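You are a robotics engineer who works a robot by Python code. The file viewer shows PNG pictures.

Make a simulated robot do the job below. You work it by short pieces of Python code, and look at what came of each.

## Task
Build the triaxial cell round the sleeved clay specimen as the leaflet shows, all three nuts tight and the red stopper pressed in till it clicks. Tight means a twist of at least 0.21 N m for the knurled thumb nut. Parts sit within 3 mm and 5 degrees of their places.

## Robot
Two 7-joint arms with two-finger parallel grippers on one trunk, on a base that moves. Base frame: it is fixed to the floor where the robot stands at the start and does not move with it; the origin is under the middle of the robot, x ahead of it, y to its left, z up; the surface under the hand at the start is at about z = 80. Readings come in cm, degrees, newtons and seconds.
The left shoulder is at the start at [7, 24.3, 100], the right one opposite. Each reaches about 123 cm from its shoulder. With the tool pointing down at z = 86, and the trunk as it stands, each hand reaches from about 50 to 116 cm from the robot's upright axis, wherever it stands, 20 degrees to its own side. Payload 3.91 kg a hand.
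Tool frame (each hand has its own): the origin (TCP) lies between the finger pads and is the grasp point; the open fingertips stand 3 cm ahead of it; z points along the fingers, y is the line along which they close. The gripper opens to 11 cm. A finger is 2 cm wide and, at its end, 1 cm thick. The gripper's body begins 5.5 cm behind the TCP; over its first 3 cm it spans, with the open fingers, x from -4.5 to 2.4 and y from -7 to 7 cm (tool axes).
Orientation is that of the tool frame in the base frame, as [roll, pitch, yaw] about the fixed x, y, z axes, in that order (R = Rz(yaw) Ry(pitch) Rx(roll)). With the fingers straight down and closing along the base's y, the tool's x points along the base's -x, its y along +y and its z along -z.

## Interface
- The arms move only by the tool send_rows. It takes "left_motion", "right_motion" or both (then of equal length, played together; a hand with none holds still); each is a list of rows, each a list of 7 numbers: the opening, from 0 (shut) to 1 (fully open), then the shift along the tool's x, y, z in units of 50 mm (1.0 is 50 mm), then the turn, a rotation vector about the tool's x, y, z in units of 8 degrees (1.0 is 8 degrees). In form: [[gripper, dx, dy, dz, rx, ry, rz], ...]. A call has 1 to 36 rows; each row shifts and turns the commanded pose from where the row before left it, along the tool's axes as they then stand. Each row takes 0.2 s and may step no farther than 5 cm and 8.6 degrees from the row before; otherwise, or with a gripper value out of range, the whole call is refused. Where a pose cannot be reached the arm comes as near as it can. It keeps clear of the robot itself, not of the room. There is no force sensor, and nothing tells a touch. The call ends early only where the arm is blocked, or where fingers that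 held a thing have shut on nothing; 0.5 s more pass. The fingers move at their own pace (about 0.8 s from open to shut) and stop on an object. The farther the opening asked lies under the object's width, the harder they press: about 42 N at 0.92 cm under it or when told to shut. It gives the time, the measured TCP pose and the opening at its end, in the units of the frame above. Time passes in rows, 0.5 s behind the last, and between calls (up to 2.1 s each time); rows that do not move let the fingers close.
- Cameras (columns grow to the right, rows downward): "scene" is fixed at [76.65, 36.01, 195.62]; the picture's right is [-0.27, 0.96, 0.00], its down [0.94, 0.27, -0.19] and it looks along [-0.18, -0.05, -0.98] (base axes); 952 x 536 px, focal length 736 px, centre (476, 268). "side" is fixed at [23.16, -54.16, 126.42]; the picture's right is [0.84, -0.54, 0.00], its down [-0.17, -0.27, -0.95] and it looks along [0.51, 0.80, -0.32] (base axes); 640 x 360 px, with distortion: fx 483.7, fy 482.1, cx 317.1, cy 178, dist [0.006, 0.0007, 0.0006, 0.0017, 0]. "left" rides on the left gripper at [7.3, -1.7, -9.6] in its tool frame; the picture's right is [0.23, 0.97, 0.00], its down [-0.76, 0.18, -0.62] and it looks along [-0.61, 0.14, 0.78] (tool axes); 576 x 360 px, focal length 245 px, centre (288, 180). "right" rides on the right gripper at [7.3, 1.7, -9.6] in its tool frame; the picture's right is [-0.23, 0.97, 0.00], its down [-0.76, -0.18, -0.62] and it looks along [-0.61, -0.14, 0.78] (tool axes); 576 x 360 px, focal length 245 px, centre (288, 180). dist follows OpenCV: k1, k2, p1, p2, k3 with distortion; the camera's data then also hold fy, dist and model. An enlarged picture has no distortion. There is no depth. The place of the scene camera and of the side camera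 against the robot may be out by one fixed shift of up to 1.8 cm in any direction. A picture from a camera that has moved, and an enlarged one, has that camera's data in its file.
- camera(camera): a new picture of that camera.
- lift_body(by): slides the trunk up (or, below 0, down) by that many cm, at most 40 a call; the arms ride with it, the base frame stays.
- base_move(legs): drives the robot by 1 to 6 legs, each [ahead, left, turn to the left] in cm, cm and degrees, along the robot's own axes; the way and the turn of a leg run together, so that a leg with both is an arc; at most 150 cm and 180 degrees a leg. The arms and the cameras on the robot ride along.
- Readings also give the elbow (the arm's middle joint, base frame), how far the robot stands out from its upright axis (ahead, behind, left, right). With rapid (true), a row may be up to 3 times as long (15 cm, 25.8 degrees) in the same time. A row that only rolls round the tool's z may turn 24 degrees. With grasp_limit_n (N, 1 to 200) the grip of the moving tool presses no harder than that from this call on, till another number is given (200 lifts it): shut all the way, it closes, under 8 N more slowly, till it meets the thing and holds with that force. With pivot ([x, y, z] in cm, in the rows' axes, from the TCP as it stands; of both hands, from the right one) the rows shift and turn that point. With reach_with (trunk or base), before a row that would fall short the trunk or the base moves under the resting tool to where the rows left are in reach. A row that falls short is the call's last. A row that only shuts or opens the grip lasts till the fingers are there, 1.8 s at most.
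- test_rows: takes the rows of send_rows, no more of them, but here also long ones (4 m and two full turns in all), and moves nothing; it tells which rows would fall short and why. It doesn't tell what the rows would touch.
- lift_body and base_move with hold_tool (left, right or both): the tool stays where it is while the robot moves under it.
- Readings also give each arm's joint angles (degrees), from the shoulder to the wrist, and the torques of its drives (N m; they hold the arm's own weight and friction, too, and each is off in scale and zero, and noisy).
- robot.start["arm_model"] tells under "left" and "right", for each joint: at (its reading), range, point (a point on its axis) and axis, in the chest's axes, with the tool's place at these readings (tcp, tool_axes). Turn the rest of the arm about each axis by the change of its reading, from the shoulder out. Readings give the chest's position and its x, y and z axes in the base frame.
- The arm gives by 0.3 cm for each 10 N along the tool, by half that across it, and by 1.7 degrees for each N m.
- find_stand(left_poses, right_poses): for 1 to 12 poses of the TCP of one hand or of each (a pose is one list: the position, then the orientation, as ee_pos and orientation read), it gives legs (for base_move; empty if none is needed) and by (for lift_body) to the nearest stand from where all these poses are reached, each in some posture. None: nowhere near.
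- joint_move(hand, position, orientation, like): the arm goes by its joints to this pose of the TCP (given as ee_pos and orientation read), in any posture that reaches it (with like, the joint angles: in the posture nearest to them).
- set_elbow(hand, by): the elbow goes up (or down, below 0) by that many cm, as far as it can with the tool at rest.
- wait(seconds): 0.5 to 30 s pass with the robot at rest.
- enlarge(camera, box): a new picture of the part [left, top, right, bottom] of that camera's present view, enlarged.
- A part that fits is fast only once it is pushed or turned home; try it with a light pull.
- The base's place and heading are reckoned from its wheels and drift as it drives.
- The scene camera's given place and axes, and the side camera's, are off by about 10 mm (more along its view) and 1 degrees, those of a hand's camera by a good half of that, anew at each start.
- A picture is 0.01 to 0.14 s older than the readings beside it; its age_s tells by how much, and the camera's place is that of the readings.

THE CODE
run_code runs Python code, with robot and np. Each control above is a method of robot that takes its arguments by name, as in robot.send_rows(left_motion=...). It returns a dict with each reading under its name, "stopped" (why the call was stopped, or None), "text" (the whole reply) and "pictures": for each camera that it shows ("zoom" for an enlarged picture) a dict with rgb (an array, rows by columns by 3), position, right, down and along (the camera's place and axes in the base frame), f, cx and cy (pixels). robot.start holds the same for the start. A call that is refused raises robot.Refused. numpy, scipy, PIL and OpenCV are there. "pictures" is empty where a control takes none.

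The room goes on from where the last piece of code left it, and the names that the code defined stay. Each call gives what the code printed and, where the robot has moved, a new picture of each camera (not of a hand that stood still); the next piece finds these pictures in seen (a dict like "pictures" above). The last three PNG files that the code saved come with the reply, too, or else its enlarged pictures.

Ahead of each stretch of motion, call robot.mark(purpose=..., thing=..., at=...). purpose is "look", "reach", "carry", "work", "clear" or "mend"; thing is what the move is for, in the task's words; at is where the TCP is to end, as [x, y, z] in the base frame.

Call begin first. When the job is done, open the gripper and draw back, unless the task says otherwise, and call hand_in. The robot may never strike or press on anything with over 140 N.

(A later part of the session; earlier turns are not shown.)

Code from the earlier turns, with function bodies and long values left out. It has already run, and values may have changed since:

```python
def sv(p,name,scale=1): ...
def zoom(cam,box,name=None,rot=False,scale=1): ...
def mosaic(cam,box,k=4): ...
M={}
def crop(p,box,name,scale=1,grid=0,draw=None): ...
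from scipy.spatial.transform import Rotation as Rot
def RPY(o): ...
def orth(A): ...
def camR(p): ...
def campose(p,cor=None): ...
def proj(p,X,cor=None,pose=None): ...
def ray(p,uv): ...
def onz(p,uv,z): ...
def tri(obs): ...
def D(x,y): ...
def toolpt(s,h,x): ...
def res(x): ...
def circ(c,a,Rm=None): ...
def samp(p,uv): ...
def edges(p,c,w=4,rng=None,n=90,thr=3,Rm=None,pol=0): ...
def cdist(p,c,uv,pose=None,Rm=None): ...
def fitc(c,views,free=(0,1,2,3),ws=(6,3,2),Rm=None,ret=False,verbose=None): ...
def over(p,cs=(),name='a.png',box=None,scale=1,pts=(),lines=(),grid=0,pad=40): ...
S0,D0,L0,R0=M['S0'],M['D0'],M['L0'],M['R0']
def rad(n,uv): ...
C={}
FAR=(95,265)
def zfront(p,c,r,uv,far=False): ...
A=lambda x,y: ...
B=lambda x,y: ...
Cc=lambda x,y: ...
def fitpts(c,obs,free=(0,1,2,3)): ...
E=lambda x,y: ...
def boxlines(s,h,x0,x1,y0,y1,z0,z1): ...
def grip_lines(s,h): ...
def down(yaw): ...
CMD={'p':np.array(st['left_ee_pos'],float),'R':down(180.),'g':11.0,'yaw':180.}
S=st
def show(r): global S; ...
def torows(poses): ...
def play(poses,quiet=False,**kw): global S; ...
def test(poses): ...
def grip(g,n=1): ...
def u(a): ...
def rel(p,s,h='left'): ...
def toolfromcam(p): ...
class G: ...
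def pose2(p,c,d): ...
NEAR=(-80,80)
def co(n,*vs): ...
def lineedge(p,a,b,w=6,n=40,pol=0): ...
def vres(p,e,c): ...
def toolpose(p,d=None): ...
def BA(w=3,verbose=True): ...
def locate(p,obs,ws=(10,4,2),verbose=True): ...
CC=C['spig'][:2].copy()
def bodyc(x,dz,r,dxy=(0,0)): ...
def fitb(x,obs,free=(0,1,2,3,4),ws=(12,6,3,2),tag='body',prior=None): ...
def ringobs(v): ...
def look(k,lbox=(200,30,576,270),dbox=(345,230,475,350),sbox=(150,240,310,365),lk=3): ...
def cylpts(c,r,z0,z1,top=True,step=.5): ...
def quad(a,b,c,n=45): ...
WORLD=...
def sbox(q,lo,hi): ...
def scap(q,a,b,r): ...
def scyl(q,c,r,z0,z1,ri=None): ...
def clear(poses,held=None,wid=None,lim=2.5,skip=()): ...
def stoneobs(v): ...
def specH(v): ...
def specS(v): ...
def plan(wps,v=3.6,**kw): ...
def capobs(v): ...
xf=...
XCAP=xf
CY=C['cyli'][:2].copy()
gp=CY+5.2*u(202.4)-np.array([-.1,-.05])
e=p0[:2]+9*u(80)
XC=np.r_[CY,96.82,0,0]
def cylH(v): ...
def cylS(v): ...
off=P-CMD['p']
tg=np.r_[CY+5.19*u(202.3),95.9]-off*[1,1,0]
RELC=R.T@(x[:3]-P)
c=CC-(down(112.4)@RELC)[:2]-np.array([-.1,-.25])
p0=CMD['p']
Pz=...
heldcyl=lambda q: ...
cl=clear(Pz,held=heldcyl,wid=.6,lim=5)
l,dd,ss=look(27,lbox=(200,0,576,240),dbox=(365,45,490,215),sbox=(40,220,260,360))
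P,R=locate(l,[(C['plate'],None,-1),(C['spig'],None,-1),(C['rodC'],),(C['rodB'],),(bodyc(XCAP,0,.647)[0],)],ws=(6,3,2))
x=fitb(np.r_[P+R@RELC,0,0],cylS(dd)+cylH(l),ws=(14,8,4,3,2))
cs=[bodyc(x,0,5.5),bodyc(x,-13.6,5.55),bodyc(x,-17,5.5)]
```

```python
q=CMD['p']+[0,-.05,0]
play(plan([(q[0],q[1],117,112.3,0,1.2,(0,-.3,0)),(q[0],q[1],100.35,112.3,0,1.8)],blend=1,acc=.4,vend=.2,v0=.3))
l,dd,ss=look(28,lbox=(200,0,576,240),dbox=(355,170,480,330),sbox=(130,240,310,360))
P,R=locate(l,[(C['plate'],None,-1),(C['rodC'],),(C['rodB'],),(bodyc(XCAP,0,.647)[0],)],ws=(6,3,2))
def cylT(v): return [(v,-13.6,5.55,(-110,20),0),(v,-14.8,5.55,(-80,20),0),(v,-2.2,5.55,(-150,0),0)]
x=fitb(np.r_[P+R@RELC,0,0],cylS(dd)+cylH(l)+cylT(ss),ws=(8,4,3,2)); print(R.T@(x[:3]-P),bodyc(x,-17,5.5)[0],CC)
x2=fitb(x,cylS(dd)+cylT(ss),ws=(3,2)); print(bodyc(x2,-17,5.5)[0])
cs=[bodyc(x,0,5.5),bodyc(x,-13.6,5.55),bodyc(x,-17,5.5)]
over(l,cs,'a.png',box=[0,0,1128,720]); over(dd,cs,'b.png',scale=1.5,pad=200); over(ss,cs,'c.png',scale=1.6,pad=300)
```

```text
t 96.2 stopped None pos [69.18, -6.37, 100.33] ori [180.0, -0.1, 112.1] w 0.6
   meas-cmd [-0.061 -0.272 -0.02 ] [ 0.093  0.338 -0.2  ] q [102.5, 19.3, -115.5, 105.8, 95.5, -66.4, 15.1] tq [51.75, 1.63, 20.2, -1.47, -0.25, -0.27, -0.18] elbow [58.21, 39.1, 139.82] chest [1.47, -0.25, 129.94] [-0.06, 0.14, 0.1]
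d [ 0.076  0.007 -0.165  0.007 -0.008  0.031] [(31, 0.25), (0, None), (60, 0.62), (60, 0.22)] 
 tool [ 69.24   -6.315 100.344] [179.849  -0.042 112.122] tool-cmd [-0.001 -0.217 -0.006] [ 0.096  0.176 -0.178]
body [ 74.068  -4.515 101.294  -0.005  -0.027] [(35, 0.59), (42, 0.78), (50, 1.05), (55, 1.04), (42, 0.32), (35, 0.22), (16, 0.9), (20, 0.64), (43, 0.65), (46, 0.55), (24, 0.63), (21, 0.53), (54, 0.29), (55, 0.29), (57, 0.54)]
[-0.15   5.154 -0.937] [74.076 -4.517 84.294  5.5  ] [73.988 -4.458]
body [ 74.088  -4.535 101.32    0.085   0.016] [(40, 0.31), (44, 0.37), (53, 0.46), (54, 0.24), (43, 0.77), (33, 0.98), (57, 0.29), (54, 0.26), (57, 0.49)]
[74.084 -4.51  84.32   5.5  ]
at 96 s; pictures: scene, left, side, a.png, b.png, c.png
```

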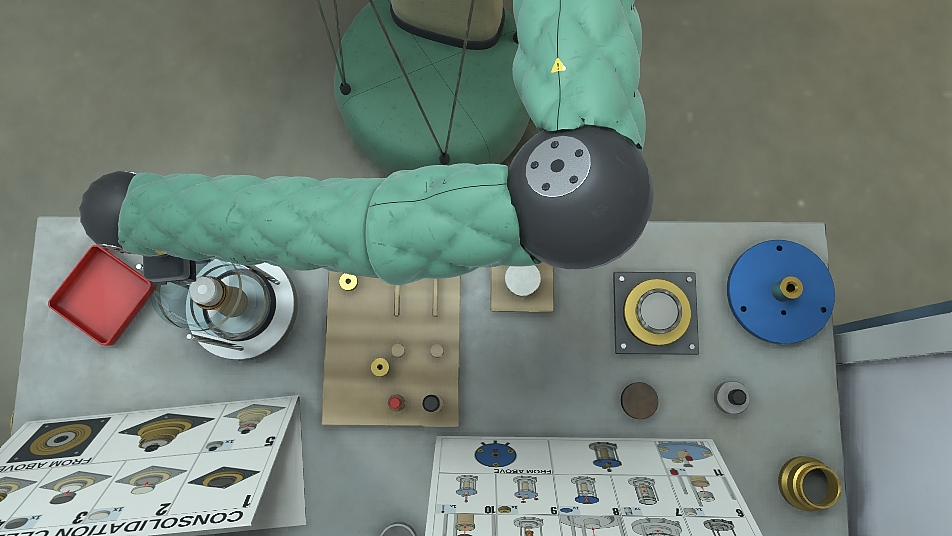

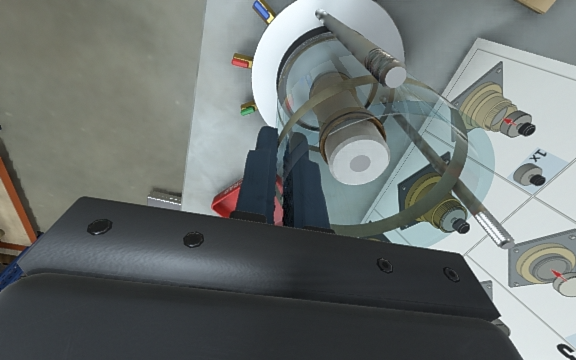

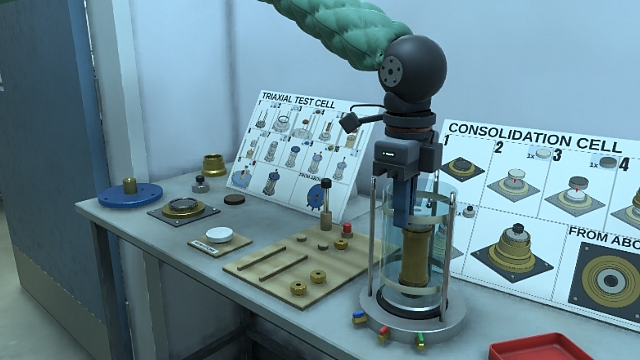

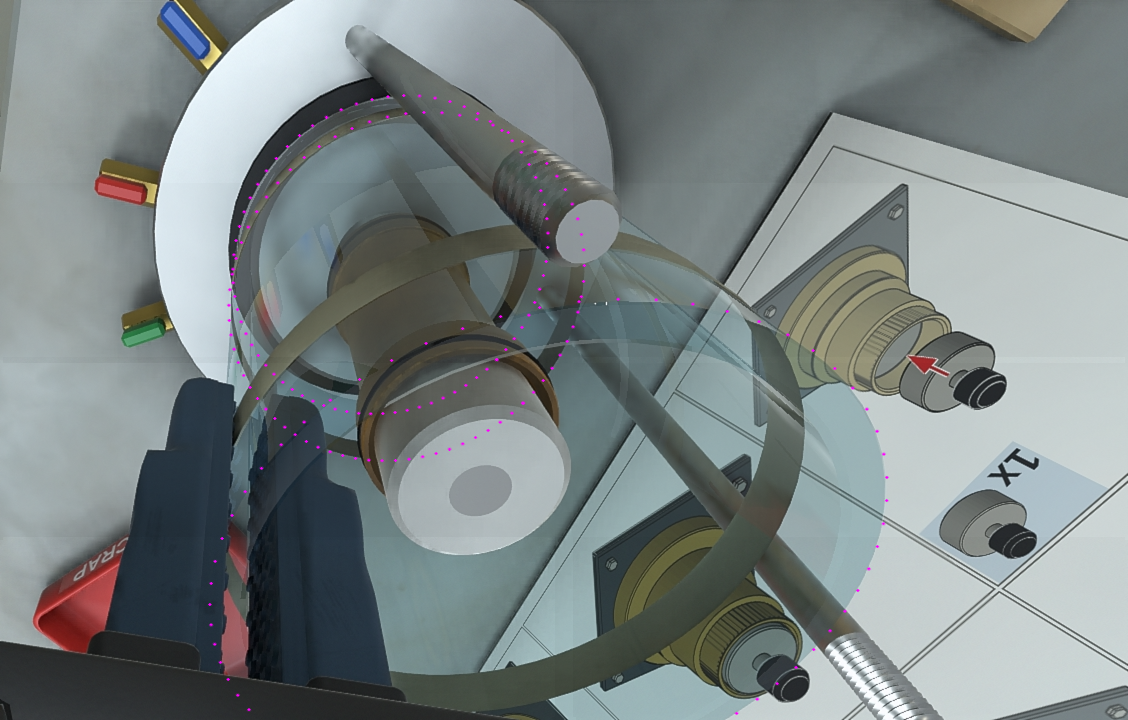

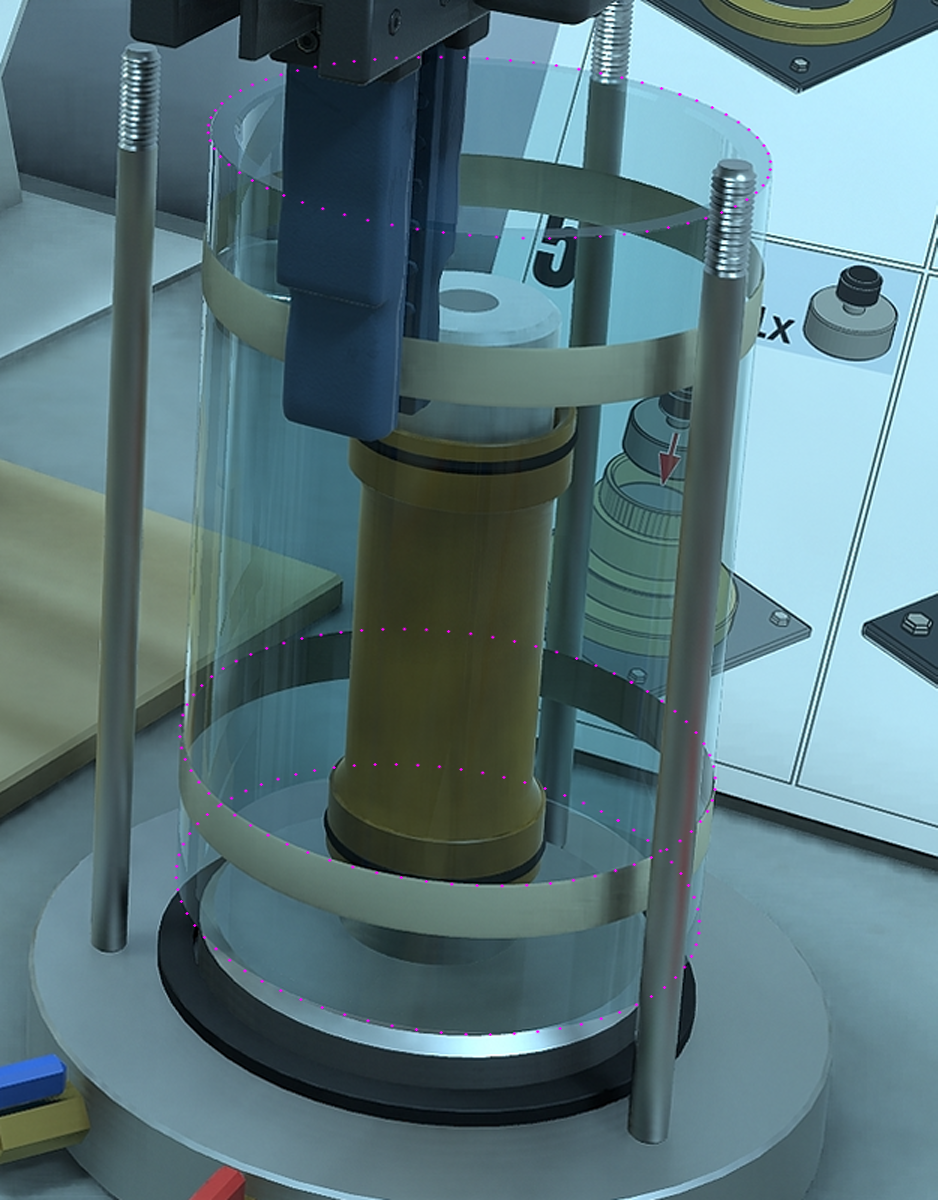

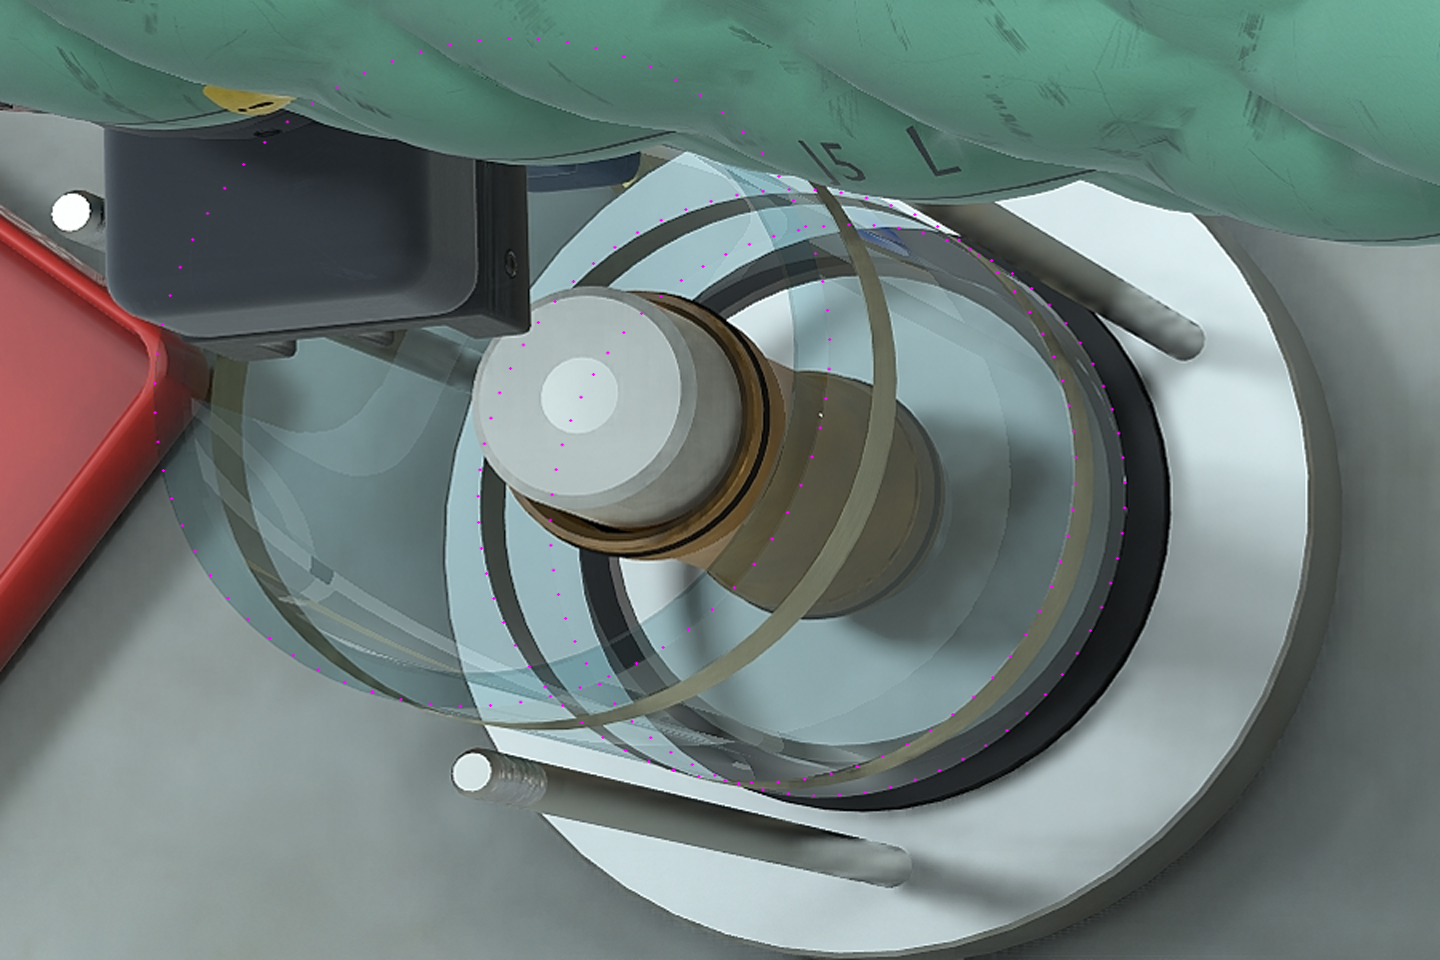

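```python
q=CMD['p']+[-.07,.04,0]
play(plan([(q[0],q[1],q[2]-.4,112.3,0),(q[0],q[1],q[2]-1.83,112.3,0)],v=.33,vend=.15,v0=.2,blend=.2))
l,dd,ss=look(29,lbox=None,dbox=(355,170,480,330),sbox=(130,240,310,360))
x=fitb(np.r_[CC,99.63,0,0],cylS(dd)+cylT(ss),ws=(8,4,3,2)); print(bodyc(x,-17,5.5)[0])
if abs(x[2]-99.63)<.12:
    robot.mark(purpose="clear",thing="clear cylinder",at=[float(q[0]),float(q[1]),107.])
    play(grip(1.7))
    l,dd,ss=look(30,lbox=None,dbox=(355,170,480,330),sbox=(130,240,310,360))
    x=fitb(x,cylS(dd)+cylT(ss),ws=(6,4,3,2)); print(bodyc(x,-17,5.5)[0])
cs=[bodyc(x,0,5.5),bodyc(x,-13.6,5.55),bodyc(x,-17,5.5)]
over(dd,cs,'b.png',scale=1.5,pad=200); over(ss,cs,'c.png',scale=1.6,pad=300)
```

```text
t 97.8 stopped None pos [69.08, -6.25, 98.75] ori [180.0, 0.0, 112.1] w 0.6
   meas-cmd [-0.091 -0.192  0.23 ] [ 0.001  0.3   -0.2  ] q [101.6, 18.9, -116.5, 105.5, 94.5, -65.3, 15.3] tq [49.5, 1.0, 17.21, -1.25, -0.55, -0.24, -0.29] elbow [58.41, 38.8, 138.96] chest [1.45, -0.11, 129.98] [-0.06, 0.14, 0.1]
body [74.004 -4.428 99.678 -0.03   0.012] [(44, 0.26), (43, 0.27), (50, 0.27), (51, 0.26), (38, 0.77), (40, 0.5), (56, 0.47), (56, 0.51), (55, 0.6)]
[74.    -4.436 82.678  5.5  ]
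t 98.3 stopped None pos [69.15, -6.35, 98.47] ori [-179.9, -0.1, 112.1] w 1.71
   meas-cmd [-0.021 -0.292 -0.05 ] [ 0.055  0.43  -0.2  ] q [101.5, 18.9, -116.6, 105.4, 94.5, -65.3, 15.3] tq [48.74, 1.23, 17.31, -1.22, -0.07, -0.28, -0.32] elbow [58.35, 38.79, 138.7] chest [1.5, -0.13, 129.95] [-0.06, 0.14, 0.1]
body [73.991 -4.398 99.667 -0.128 -0.024] [(46, 0.26), (45, 0.26), (51, 0.27), (50, 0.27), (32, 0.74), (38, 0.62), (56, 0.51), (56, 0.5), (54, 0.62)]
[73.998 -4.436 82.667  5.5  ]
at 98 s; pictures: scene, left, side, b.png, c.png
```

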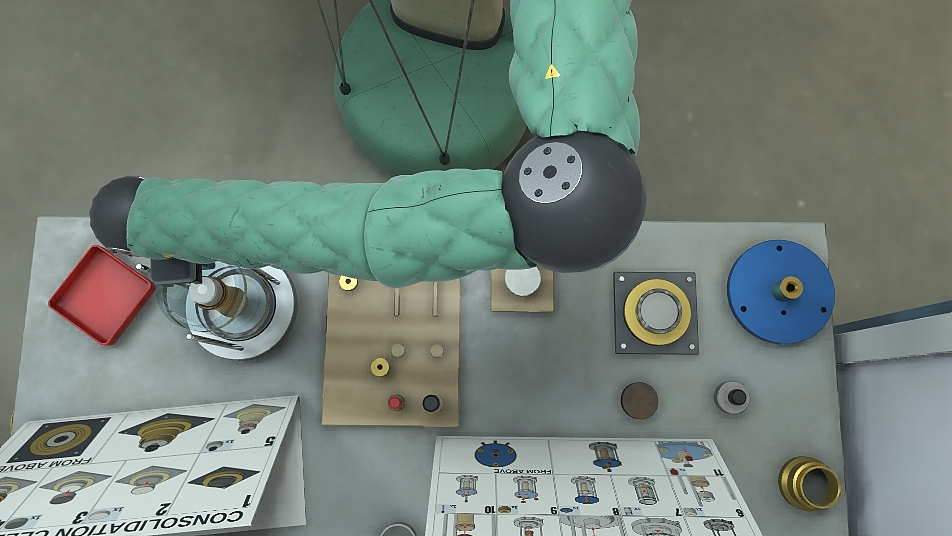

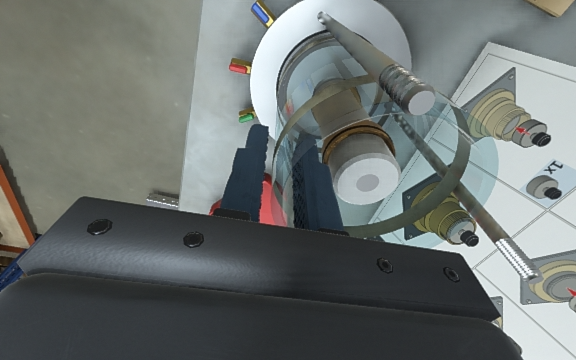

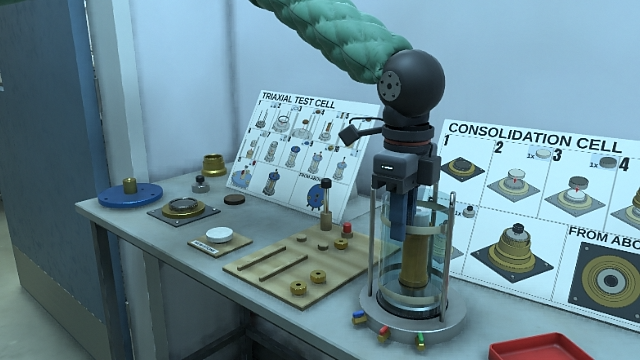

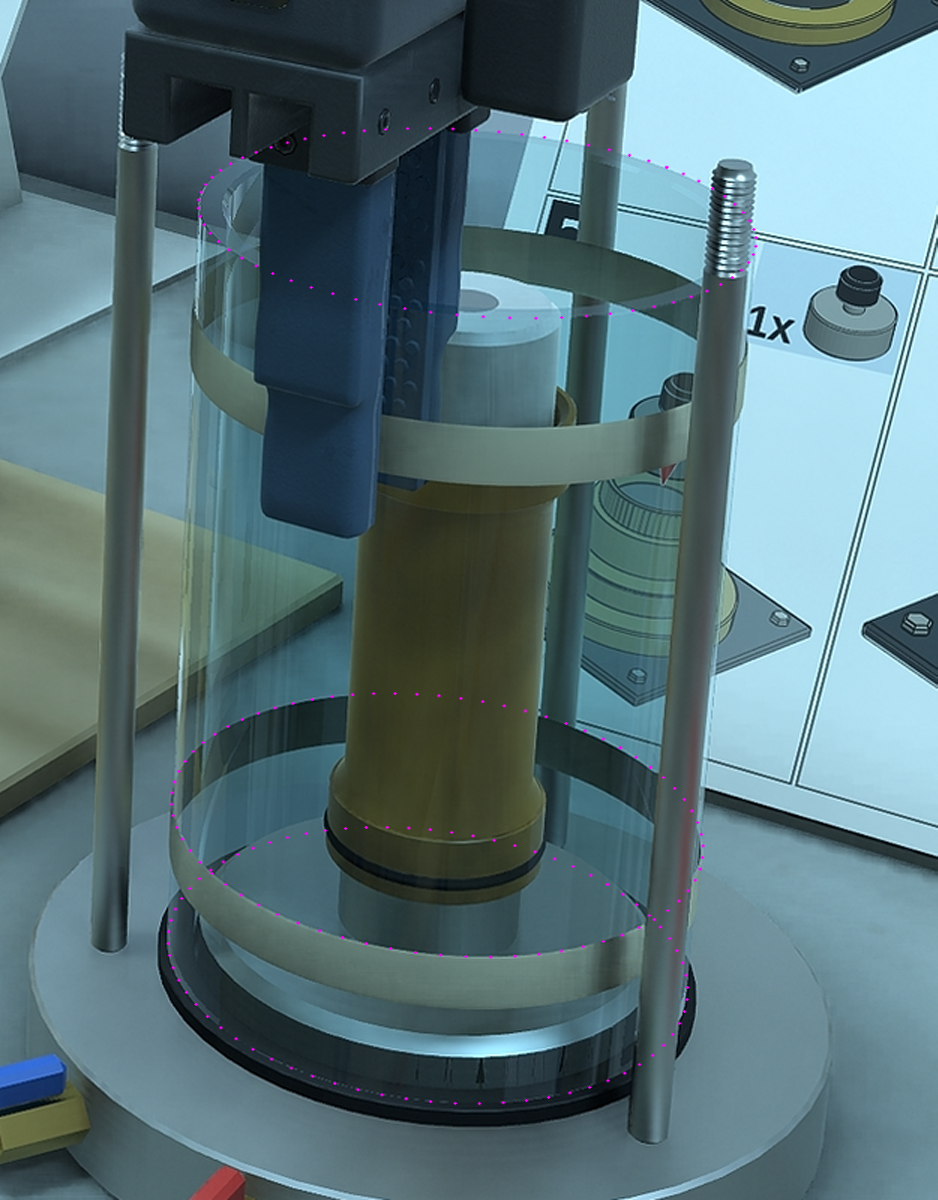

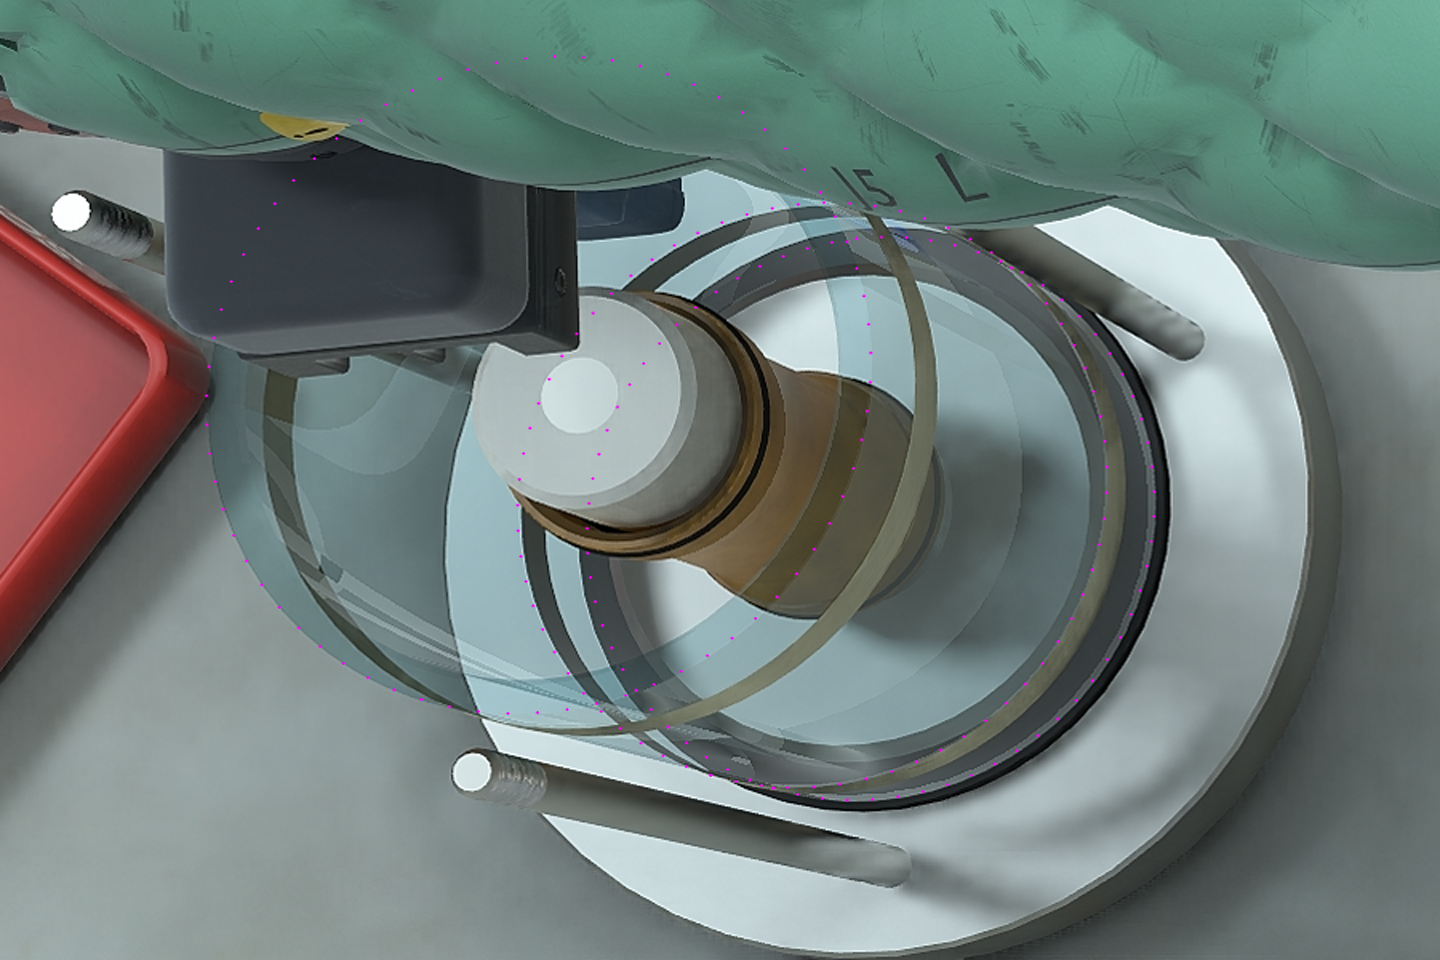

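```python
XCYL=x; WORLD['cyl']=np.r_[cylpts(x,5.5,83,99.66,top=False),cylpts(x,4.9,93,99.66,top=False)]
LB=C['bush'][:2].copy(); b=LB-np.array([-.15,0]); p0=CMD['p']
Pz=plan([(p0[0],p0[1]+.05,104,112.3,1.7,1.5),(p0[0]-1.5,p0[1],110,114,1.9,2.5),(60,20,110,150,3.5,4.2,(0,0,0)),(*b,100,200,5.2,4.2),(*b,89.6,200,5.2,2)],blend=[1.5,3,8,7],v=4.2); cl=clear(Pz); test(Pz)
assert min(v[0] for k,v in cl.items() if k!='cyl')>.8 and len(Pz)<=36
robot.mark(purpose="reach",thing="blue top plate",at=[float(LB[0]),float(LB[1]),85.35])
play(Pz)
l,dd,ss=look(31,lbox=(100,0,476,240),dbox=(85,130,185,220),sbox=None)
C['lid']=fitc([*LB,81.6,8.16],[(M['S1'],FAR),(D0,FAR)],verbose='lid',ws=(6,3,2))
P,R=locate(l,[(C['bush'],FAR),(C['h1'],None,1),(C['h2'],None,1),(C['h3'],None,1)],ws=(10,6,3,2))
over(l,[C[k] for k in ('bush','h1','h2','h3','vent','lid')],'a.png',box=[0,0,1128,720]); over(dd,[C[k] for k in ('bush','h1','h2','h3','vent','lid')],'b.png',scale=2.5,pad=200)
```

```text
31 rows; clearance {'spec': (0.99, 'tip', 0), 'cap': (0.86, 'finger', 0), 'cyl': (0.4, 'finger', 0), 'lid': (1.56, 'tip', 30)}
31 rows: every row is in reach
t 105.7 stopped None pos [47.93, 75.73, 89.79] ori [-179.9, 0.1, -159.8] w 5.11
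   meas-cmd [-0.017 -0.248  0.19 ] [-0.06  -0.128  0.2  ] q [103.8, 101.5, -124.2, 106.5, 80.9, -70.5, 27.4] tq [8.25, -8.71, 18.49, 2.9, -0.06, -0.19, -0.28] elbow [0.06, 77.92, 125.98] chest [0.9, 0.47, 129.89] [-0.06, 0.14, 0.1]
lid [47.783 75.985 81.661  8.171] [(90, 0.24), (78, 0.26)]
d [-0.093 -0.142  0.04  -0.006  0.05   0.077] [(60, 0.24), (60, 0.25), (7, 0.78), (41, 0.25)] 
 tool [47.895 75.828 89.706] [ 179.978    0.12  -159.937] tool-cmd [-0.052 -0.149  0.106] [ 0.062 -0.106  0.063]
at 106 s; pictures: scene, right, left, side, a.png, b.png
```

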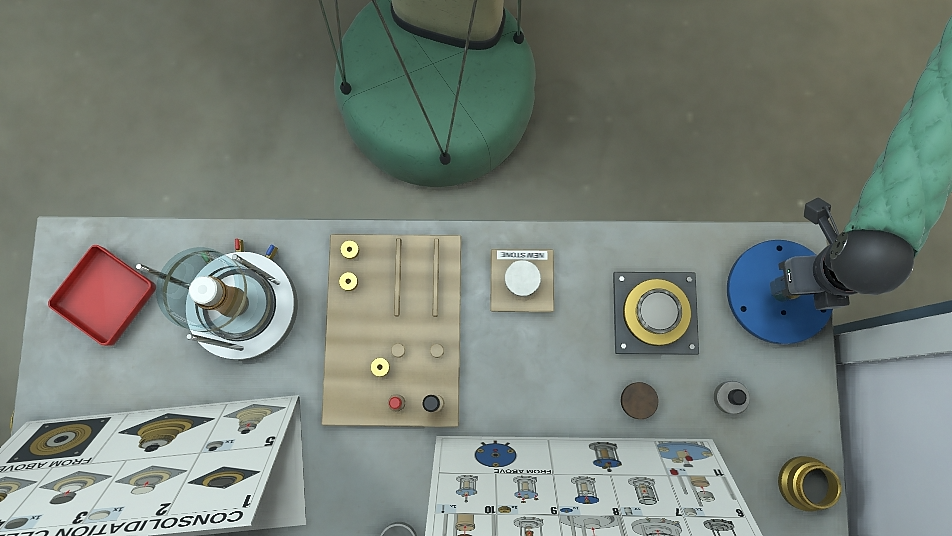

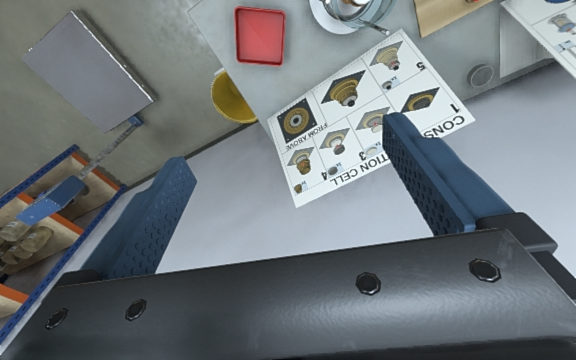

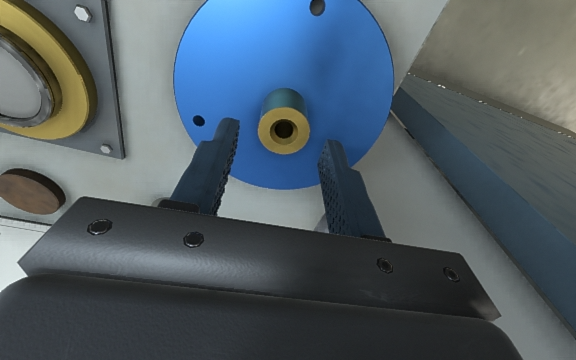

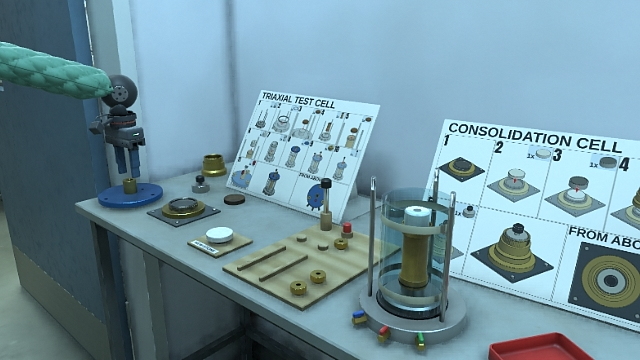

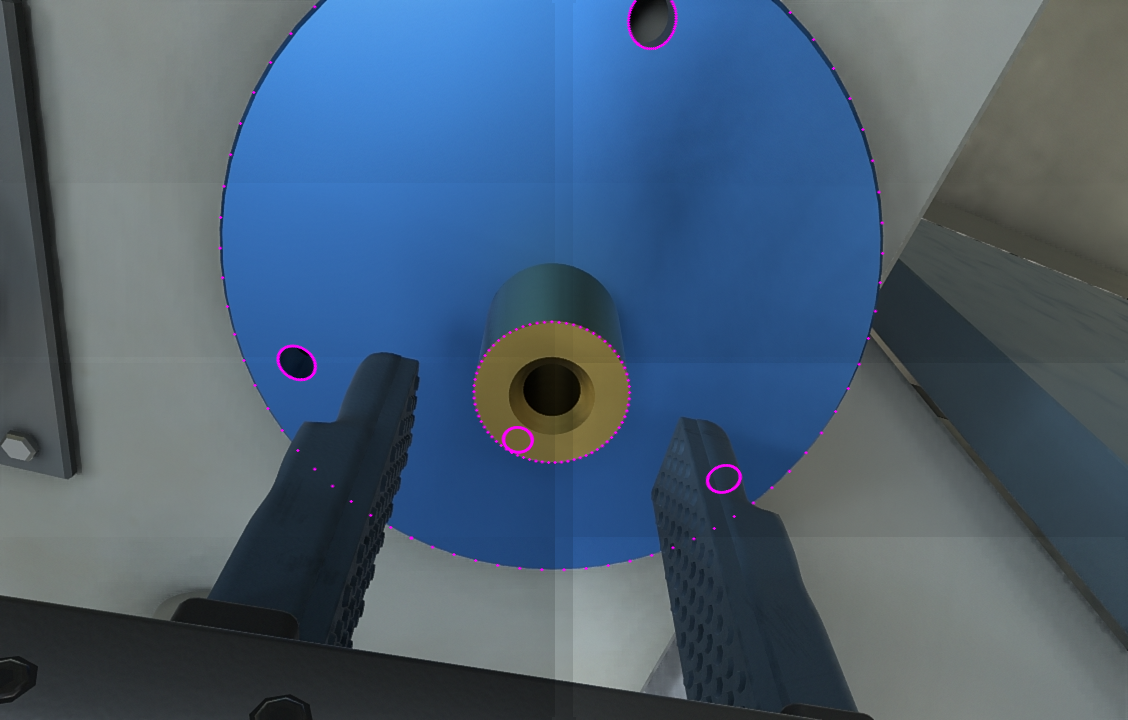

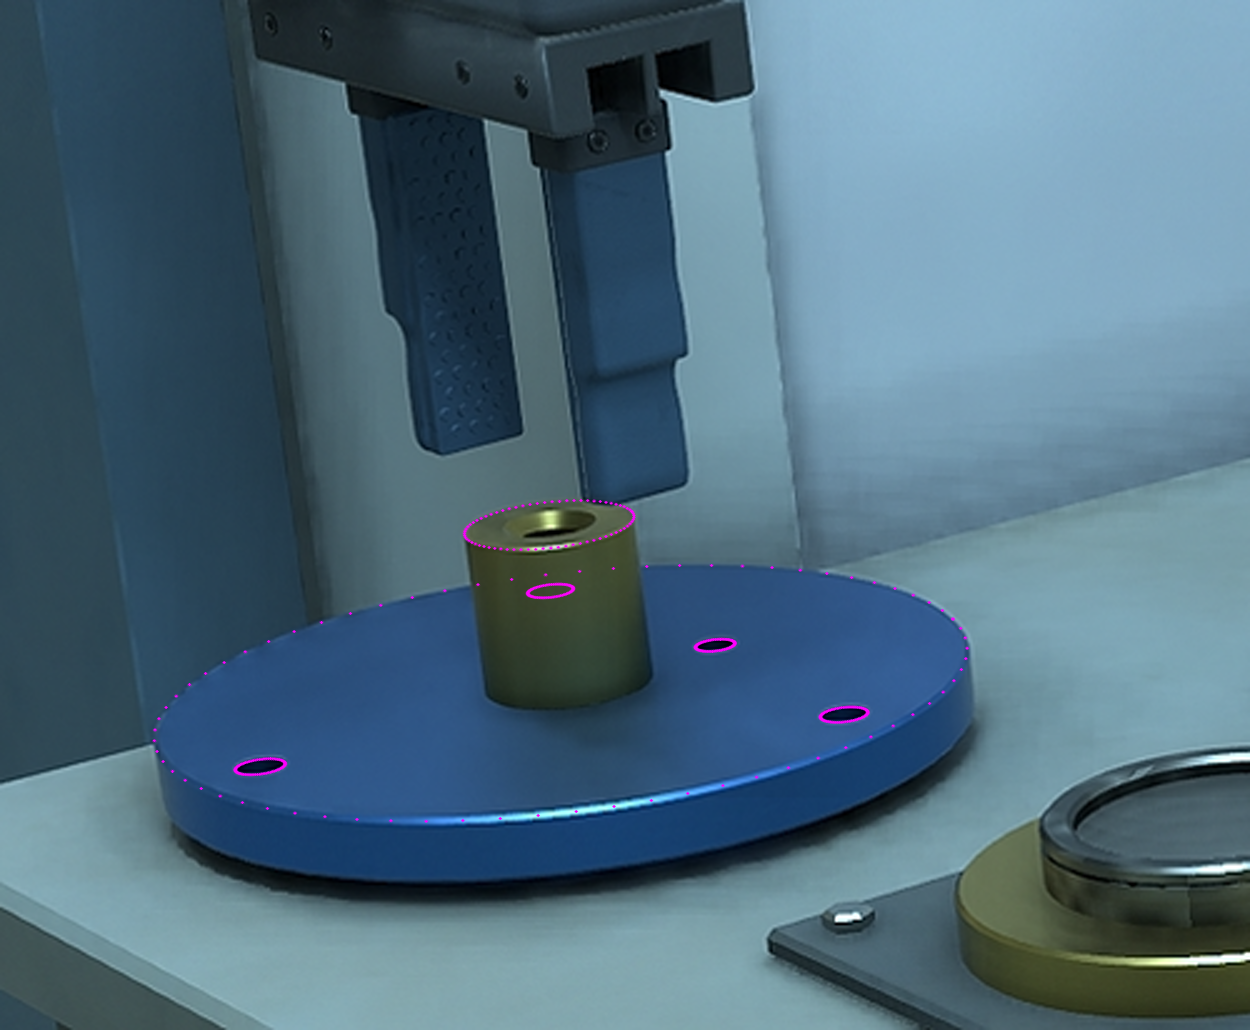

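```python
off=P-CMD['p']; tg=np.r_[LB,85.4]-off*[1,.6,1]
play(plan([(tg[0],tg[1],88.5,200,5.2),(*tg,200,4.8)],v=1.3,blend=.5))
play(grip(0),grasp_limit_n=42)
assert 3.0<S['left_width']<3.6
l,_,_=look(32,lbox=(100,0,476,240),dbox=None,sbox=None)
P,R=locate(l,[(C['bush'],FAR),(C['h1'],None,1),(C['h2'],None,1),(C['h3'],None,1)],ws=(10,6,3,2))
# lid frame: origin at top face centre, x toward the vent
HA,HB,HC,HV=6.8*u(65),6.8*u(-65),6.8*u(180),3.4*u(0)
def lidobs(v,holes=(HA,HB,HC)): return [(v,3.6,1.691,FAR,0),(v,3.6,.935,None,0)]+[(v,0,.478,None,1,h) for h in holes]
x=fitb([*LB,81.69,0,0,15.95],lidobs(l),free=range(6),ws=(4,3,2)); RELL=R.T@(x[:3]-P); print(RELL, x[5]-Rot.from_matrix(R).as_euler('xyz',degrees=True)[2])
over(l,[C[k] for k in ('bush','h1','h2','h3','vent','lid')],'a.png',box=[0,0,1128,720])
```

```text
t 106.9 stopped None pos [47.76, 76.0, 85.49] ori [-179.8, 0.0, -159.8] w 4.8
   meas-cmd [-0.089 -0.067  0.196] [-0.188 -0.069  0.2  ] q [95.3, 98.6, -122.4, 104.3, 81.8, -63.5, 28.0] tq [9.71, -2.71, 17.88, 2.37, -0.02, -0.07, -0.37] elbow [2.28, 77.97, 127.28] chest [0.91, 0.48, 129.84] [-0.06, 0.14, 0.1]
t 108.3 stopped None pos [47.91, 76.1, 85.47] ori [179.9, -0.3, -159.9] w 3.36
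   meas-cmd [0.061 0.033 0.176] [-0.009  0.316  0.1  ] q [95.2, 98.4, -122.4, 104.2, 81.9, -63.7, 28.0] tq [10.46, -1.74, 18.55, 1.23, -0.35, -0.41, -0.05] elbow [2.46, 78.04, 127.37] chest [0.91, 0.46, 129.84] [-0.06, 0.14, 0.1]
d [-0.032 -0.091 -0.048  0.008  0.055  0.067] [(60, 0.26), (60, 0.24), (25, 0.24), (60, 0.28)] 
 tool [47.789 75.955 85.438] [ 179.932   -0.201 -159.883] tool-cmd [-0.06  -0.112  0.144] [-0.005  0.212  0.117]
body [47.787 75.981 81.703 -0.002  0.059 15.945] [(60, 0.49), (56, 0.25), (25, 0.02), (60, 0.25), (60, 0.25)]
[-0.02   0.021  3.735] 175.8278146202511
at 108 s; pictures: scene, left, side, a.png
```

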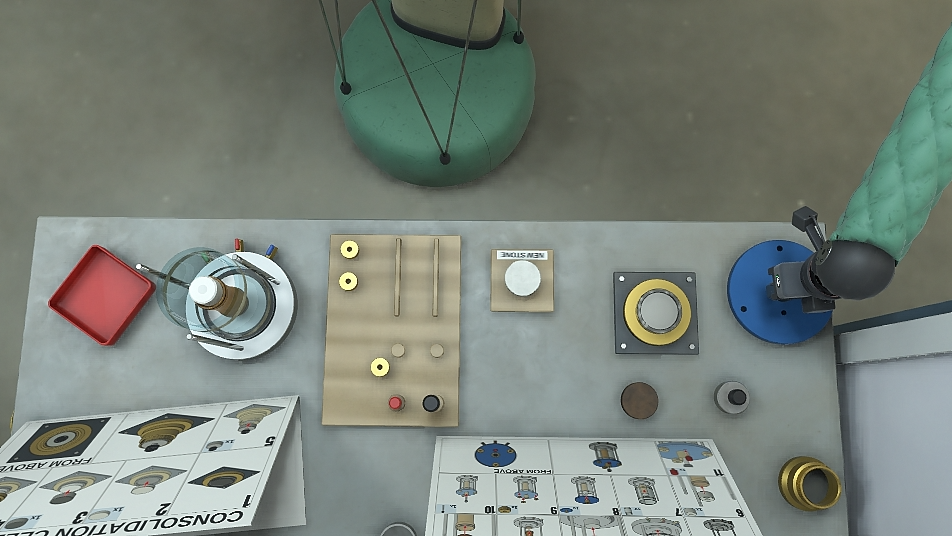

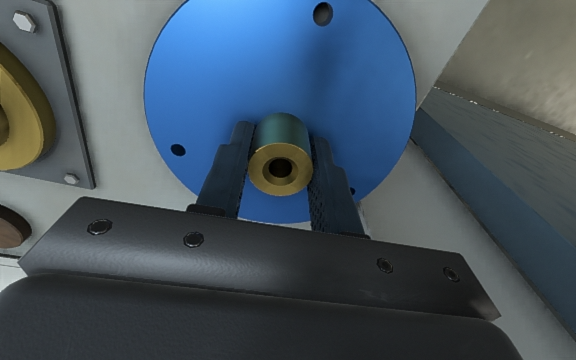

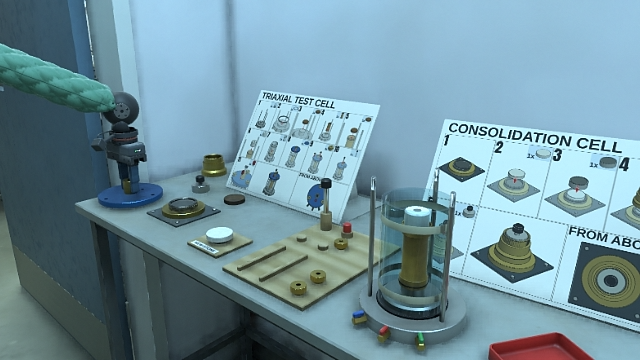

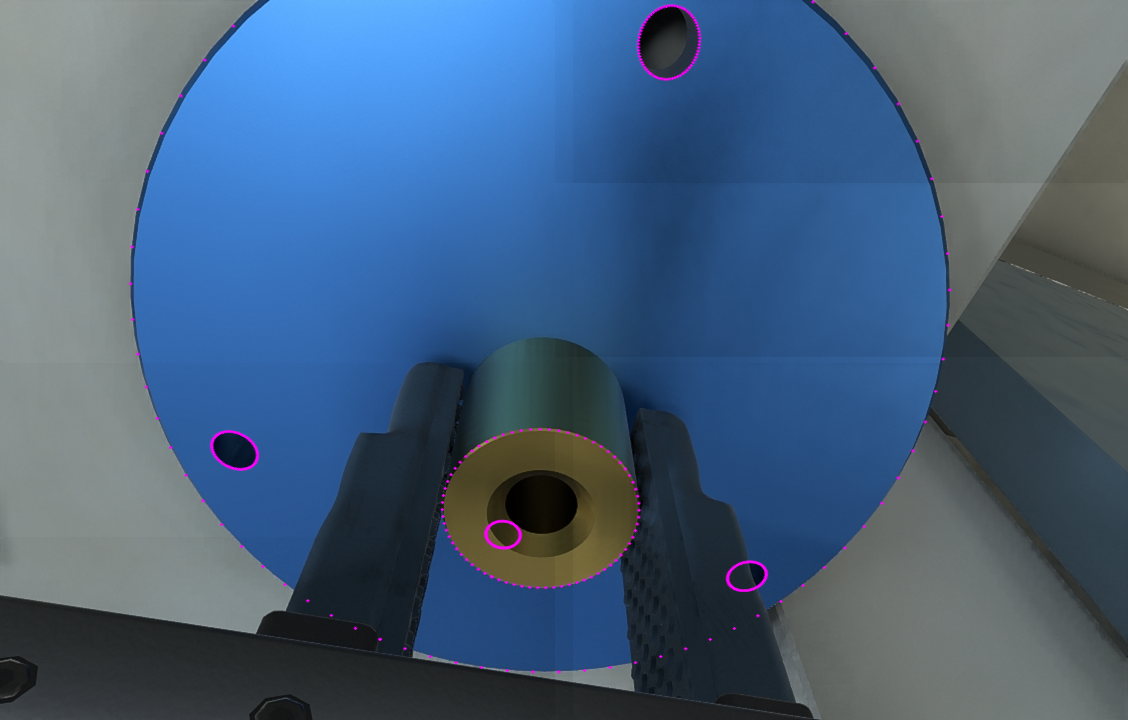

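```python
del WORLD['lid']
c=CC-np.array([0,-.2]); p0=CMD['p']
Pz=plan([(p0[0],p0[1],93,200,0,2.2),(p0[0]+5,p0[1]-22,106,150,0,4),(c[0]-5,c[1]+17,112,60,0,4,(-.1,-.2,0)),(*c,111.5,26.5,0,3)],blend=[4,10,5],acc=.55,v=4,w=8,v0=.4,vend=.3)
cl=clear(Pz,held=lambda q:scyl(q,(0,0),8.2,3.7,5.7),wid=3.4,lim=6); test(Pz)
assert min(v[0] for v in cl.values())>2 and len(Pz)<=36
robot.mark(purpose="carry",thing="blue top plate",at=[float(CC[0]),float(CC[1]),104.8])
play(Pz); assert 3.0<S['left_width']<3.6
l,_,_=look(33,lbox=(100,0,476,240),dbox=None,sbox=None); P,R=toolpose(l)
x=fitb([*(P+R@RELL),0,0,202.35],lidobs(l),free=range(6),ws=(10,4,3,2)); print(R.T@(x[:3]-P))
assert abs((R.T@(x[:3]-P))[2]-RELL[2])<.2 and np.abs(x[3:5]).max()<1.5
play(plan([(*c,109.0,26.5,0)],v=.8,vend=.2,v0=.3))
l,dd,ss=look(34,lbox=(100,0,476,240),dbox=(345,130,485,240),sbox=(100,230,270,360))
sv(l,'a.png'); sv(dd,'b.png',2); sv(ss,'c.png',1.5)
```

```text
31 rows; clearance {'cons': (4.31, 'held', 3), 'rodB': (2.87, 'held', 30), 'rodC': (2.92, 'held', 30), 'rodA': (2.91, 'held', 30)}
31 rows: every row is in reach
t 115.6 stopped None pos [73.77, -4.74, 111.59] ori [-179.8, 0.0, 26.4] w 3.35
   meas-cmd [-0.218 -0.482  0.09 ] [ 0.279  0.289 -0.1  ] q [99.0, 24.1, -99.4, 102.0, 96.2, -82.6, -76.7] tq [55.59, 1.54, 25.06, -1.87, 0.03, -0.33, -0.24] elbow [57.21, 43.01, 137.55] chest [1.54, -0.29, 130.03] [-0.06, 0.14, 0.1]
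body [ 73.738  -4.69  107.687   0.063   0.274 198.995] [(60, 0.49), (54, 0.24), (9, 0.52), (60, 0.22), (35, 0.53)]
[-0.028  0.018  4.011]
Traceback (most recent call last):
  File "code54", line 11, in <module>
    assert abs((R.T@(x[:3]-P))[2]-RELL[2])<.2 and np.abs(x[3:5]).max()<1.5
           ^^^^^^^^^^^^^^^^^^^^^^^^^^^^^^^^^^^^^^^^^^^^^^^^^^^^^^^^^^^^^^^
AssertionError
at 116 s; pictures: scene, right, left, side, 496_zoom.png, 497_zoom.png, 498_zoom.png
```

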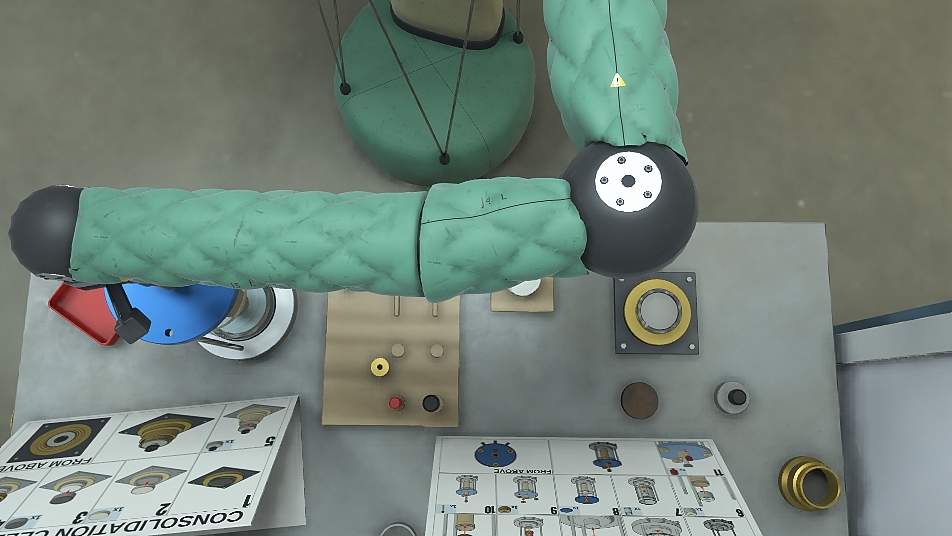

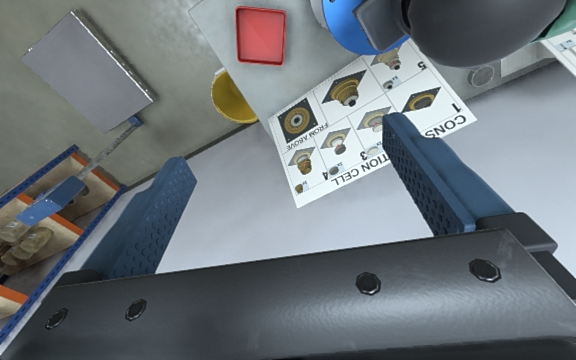

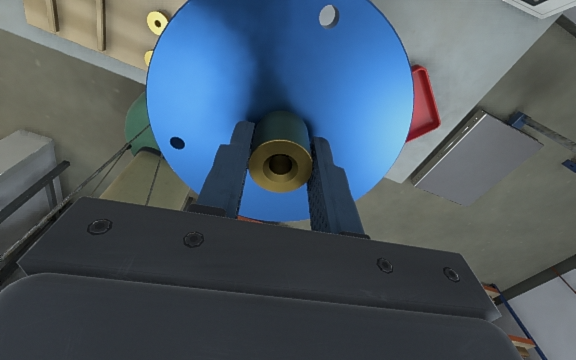

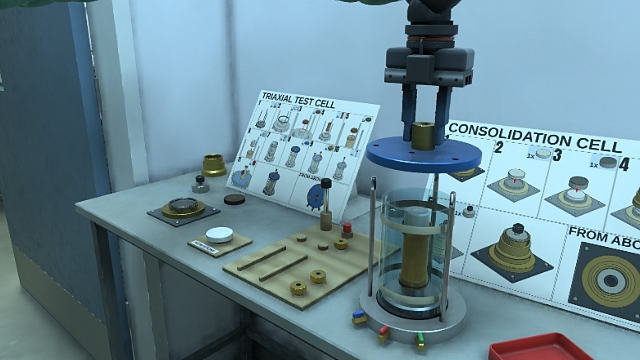

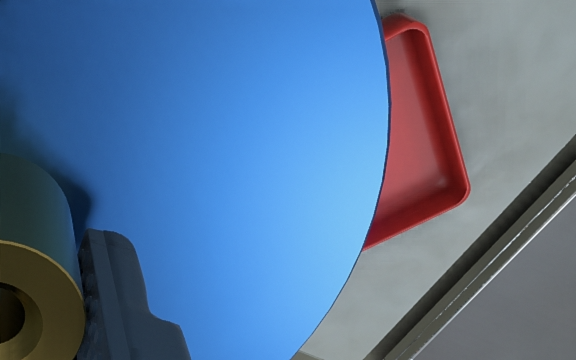

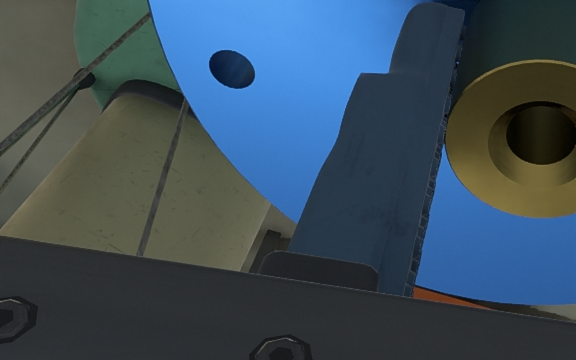

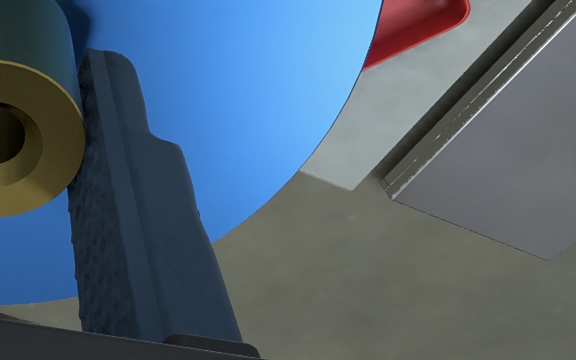

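```python
_,dd,ss=look(34,lbox=None,dbox=(345,115,495,225),sbox=(90,260,270,360))
def lidF(dd,ss): return [(dd,0,.478,None,1,h) for h in (HA,HB,HC)]+[(dd,0,.408,None,1,HV),(dd,3.6,1.691,None,0),(ss,0,.478,None,0,HC),(ss,-.03,8.171,(-170,-95),0),(dd,-.03,8.171,FAR,0)]
xh=x.copy()
xf=fitb(xh+[.08,.05,-.05,0,0,0],lidF(dd,ss),free=range(6),ws=(8,4,3,2))
def lidcs(x): return [bodyc(x,0,.478,h) for h in (HA,HB,HC)]+[bodyc(x,0,.408,HV),bodyc(x,3.6,1.691),bodyc(x,-.03,8.171),bodyc(x,-1.35,8.2)]
over(dd,lidcs(xf),'b.png',scale=2,pad=100); over(ss,lidcs(xf),'c.png',scale=1.5); over(l,lidcs(xh),'a.png',box=[0,0,1128,720])
def holeerr(x):
    for n,h in (('A',HA),('B',HB),('C',HC)): print(n,bodyc(x,-1.4,.478,h)[0][:3]-C['rod'+n][:3],end=' ')
    print()
holeerr(xf)
```

```text
body [ 73.968  -4.658 107.664  -0.03    0.33  199.078] [(60, 0.17), (60, 0.25), (23, 0.22), (60, 0.23), (48, 0.49), (60, 0.19), (4, 1.49), (44, 0.21)]
A [-0.409 -0.166  3.383] B [0.25  0.065 3.407] C [ 0.115 -0.574  3.349]
at 116 s; pictures: b.png, c.png, a.png
```

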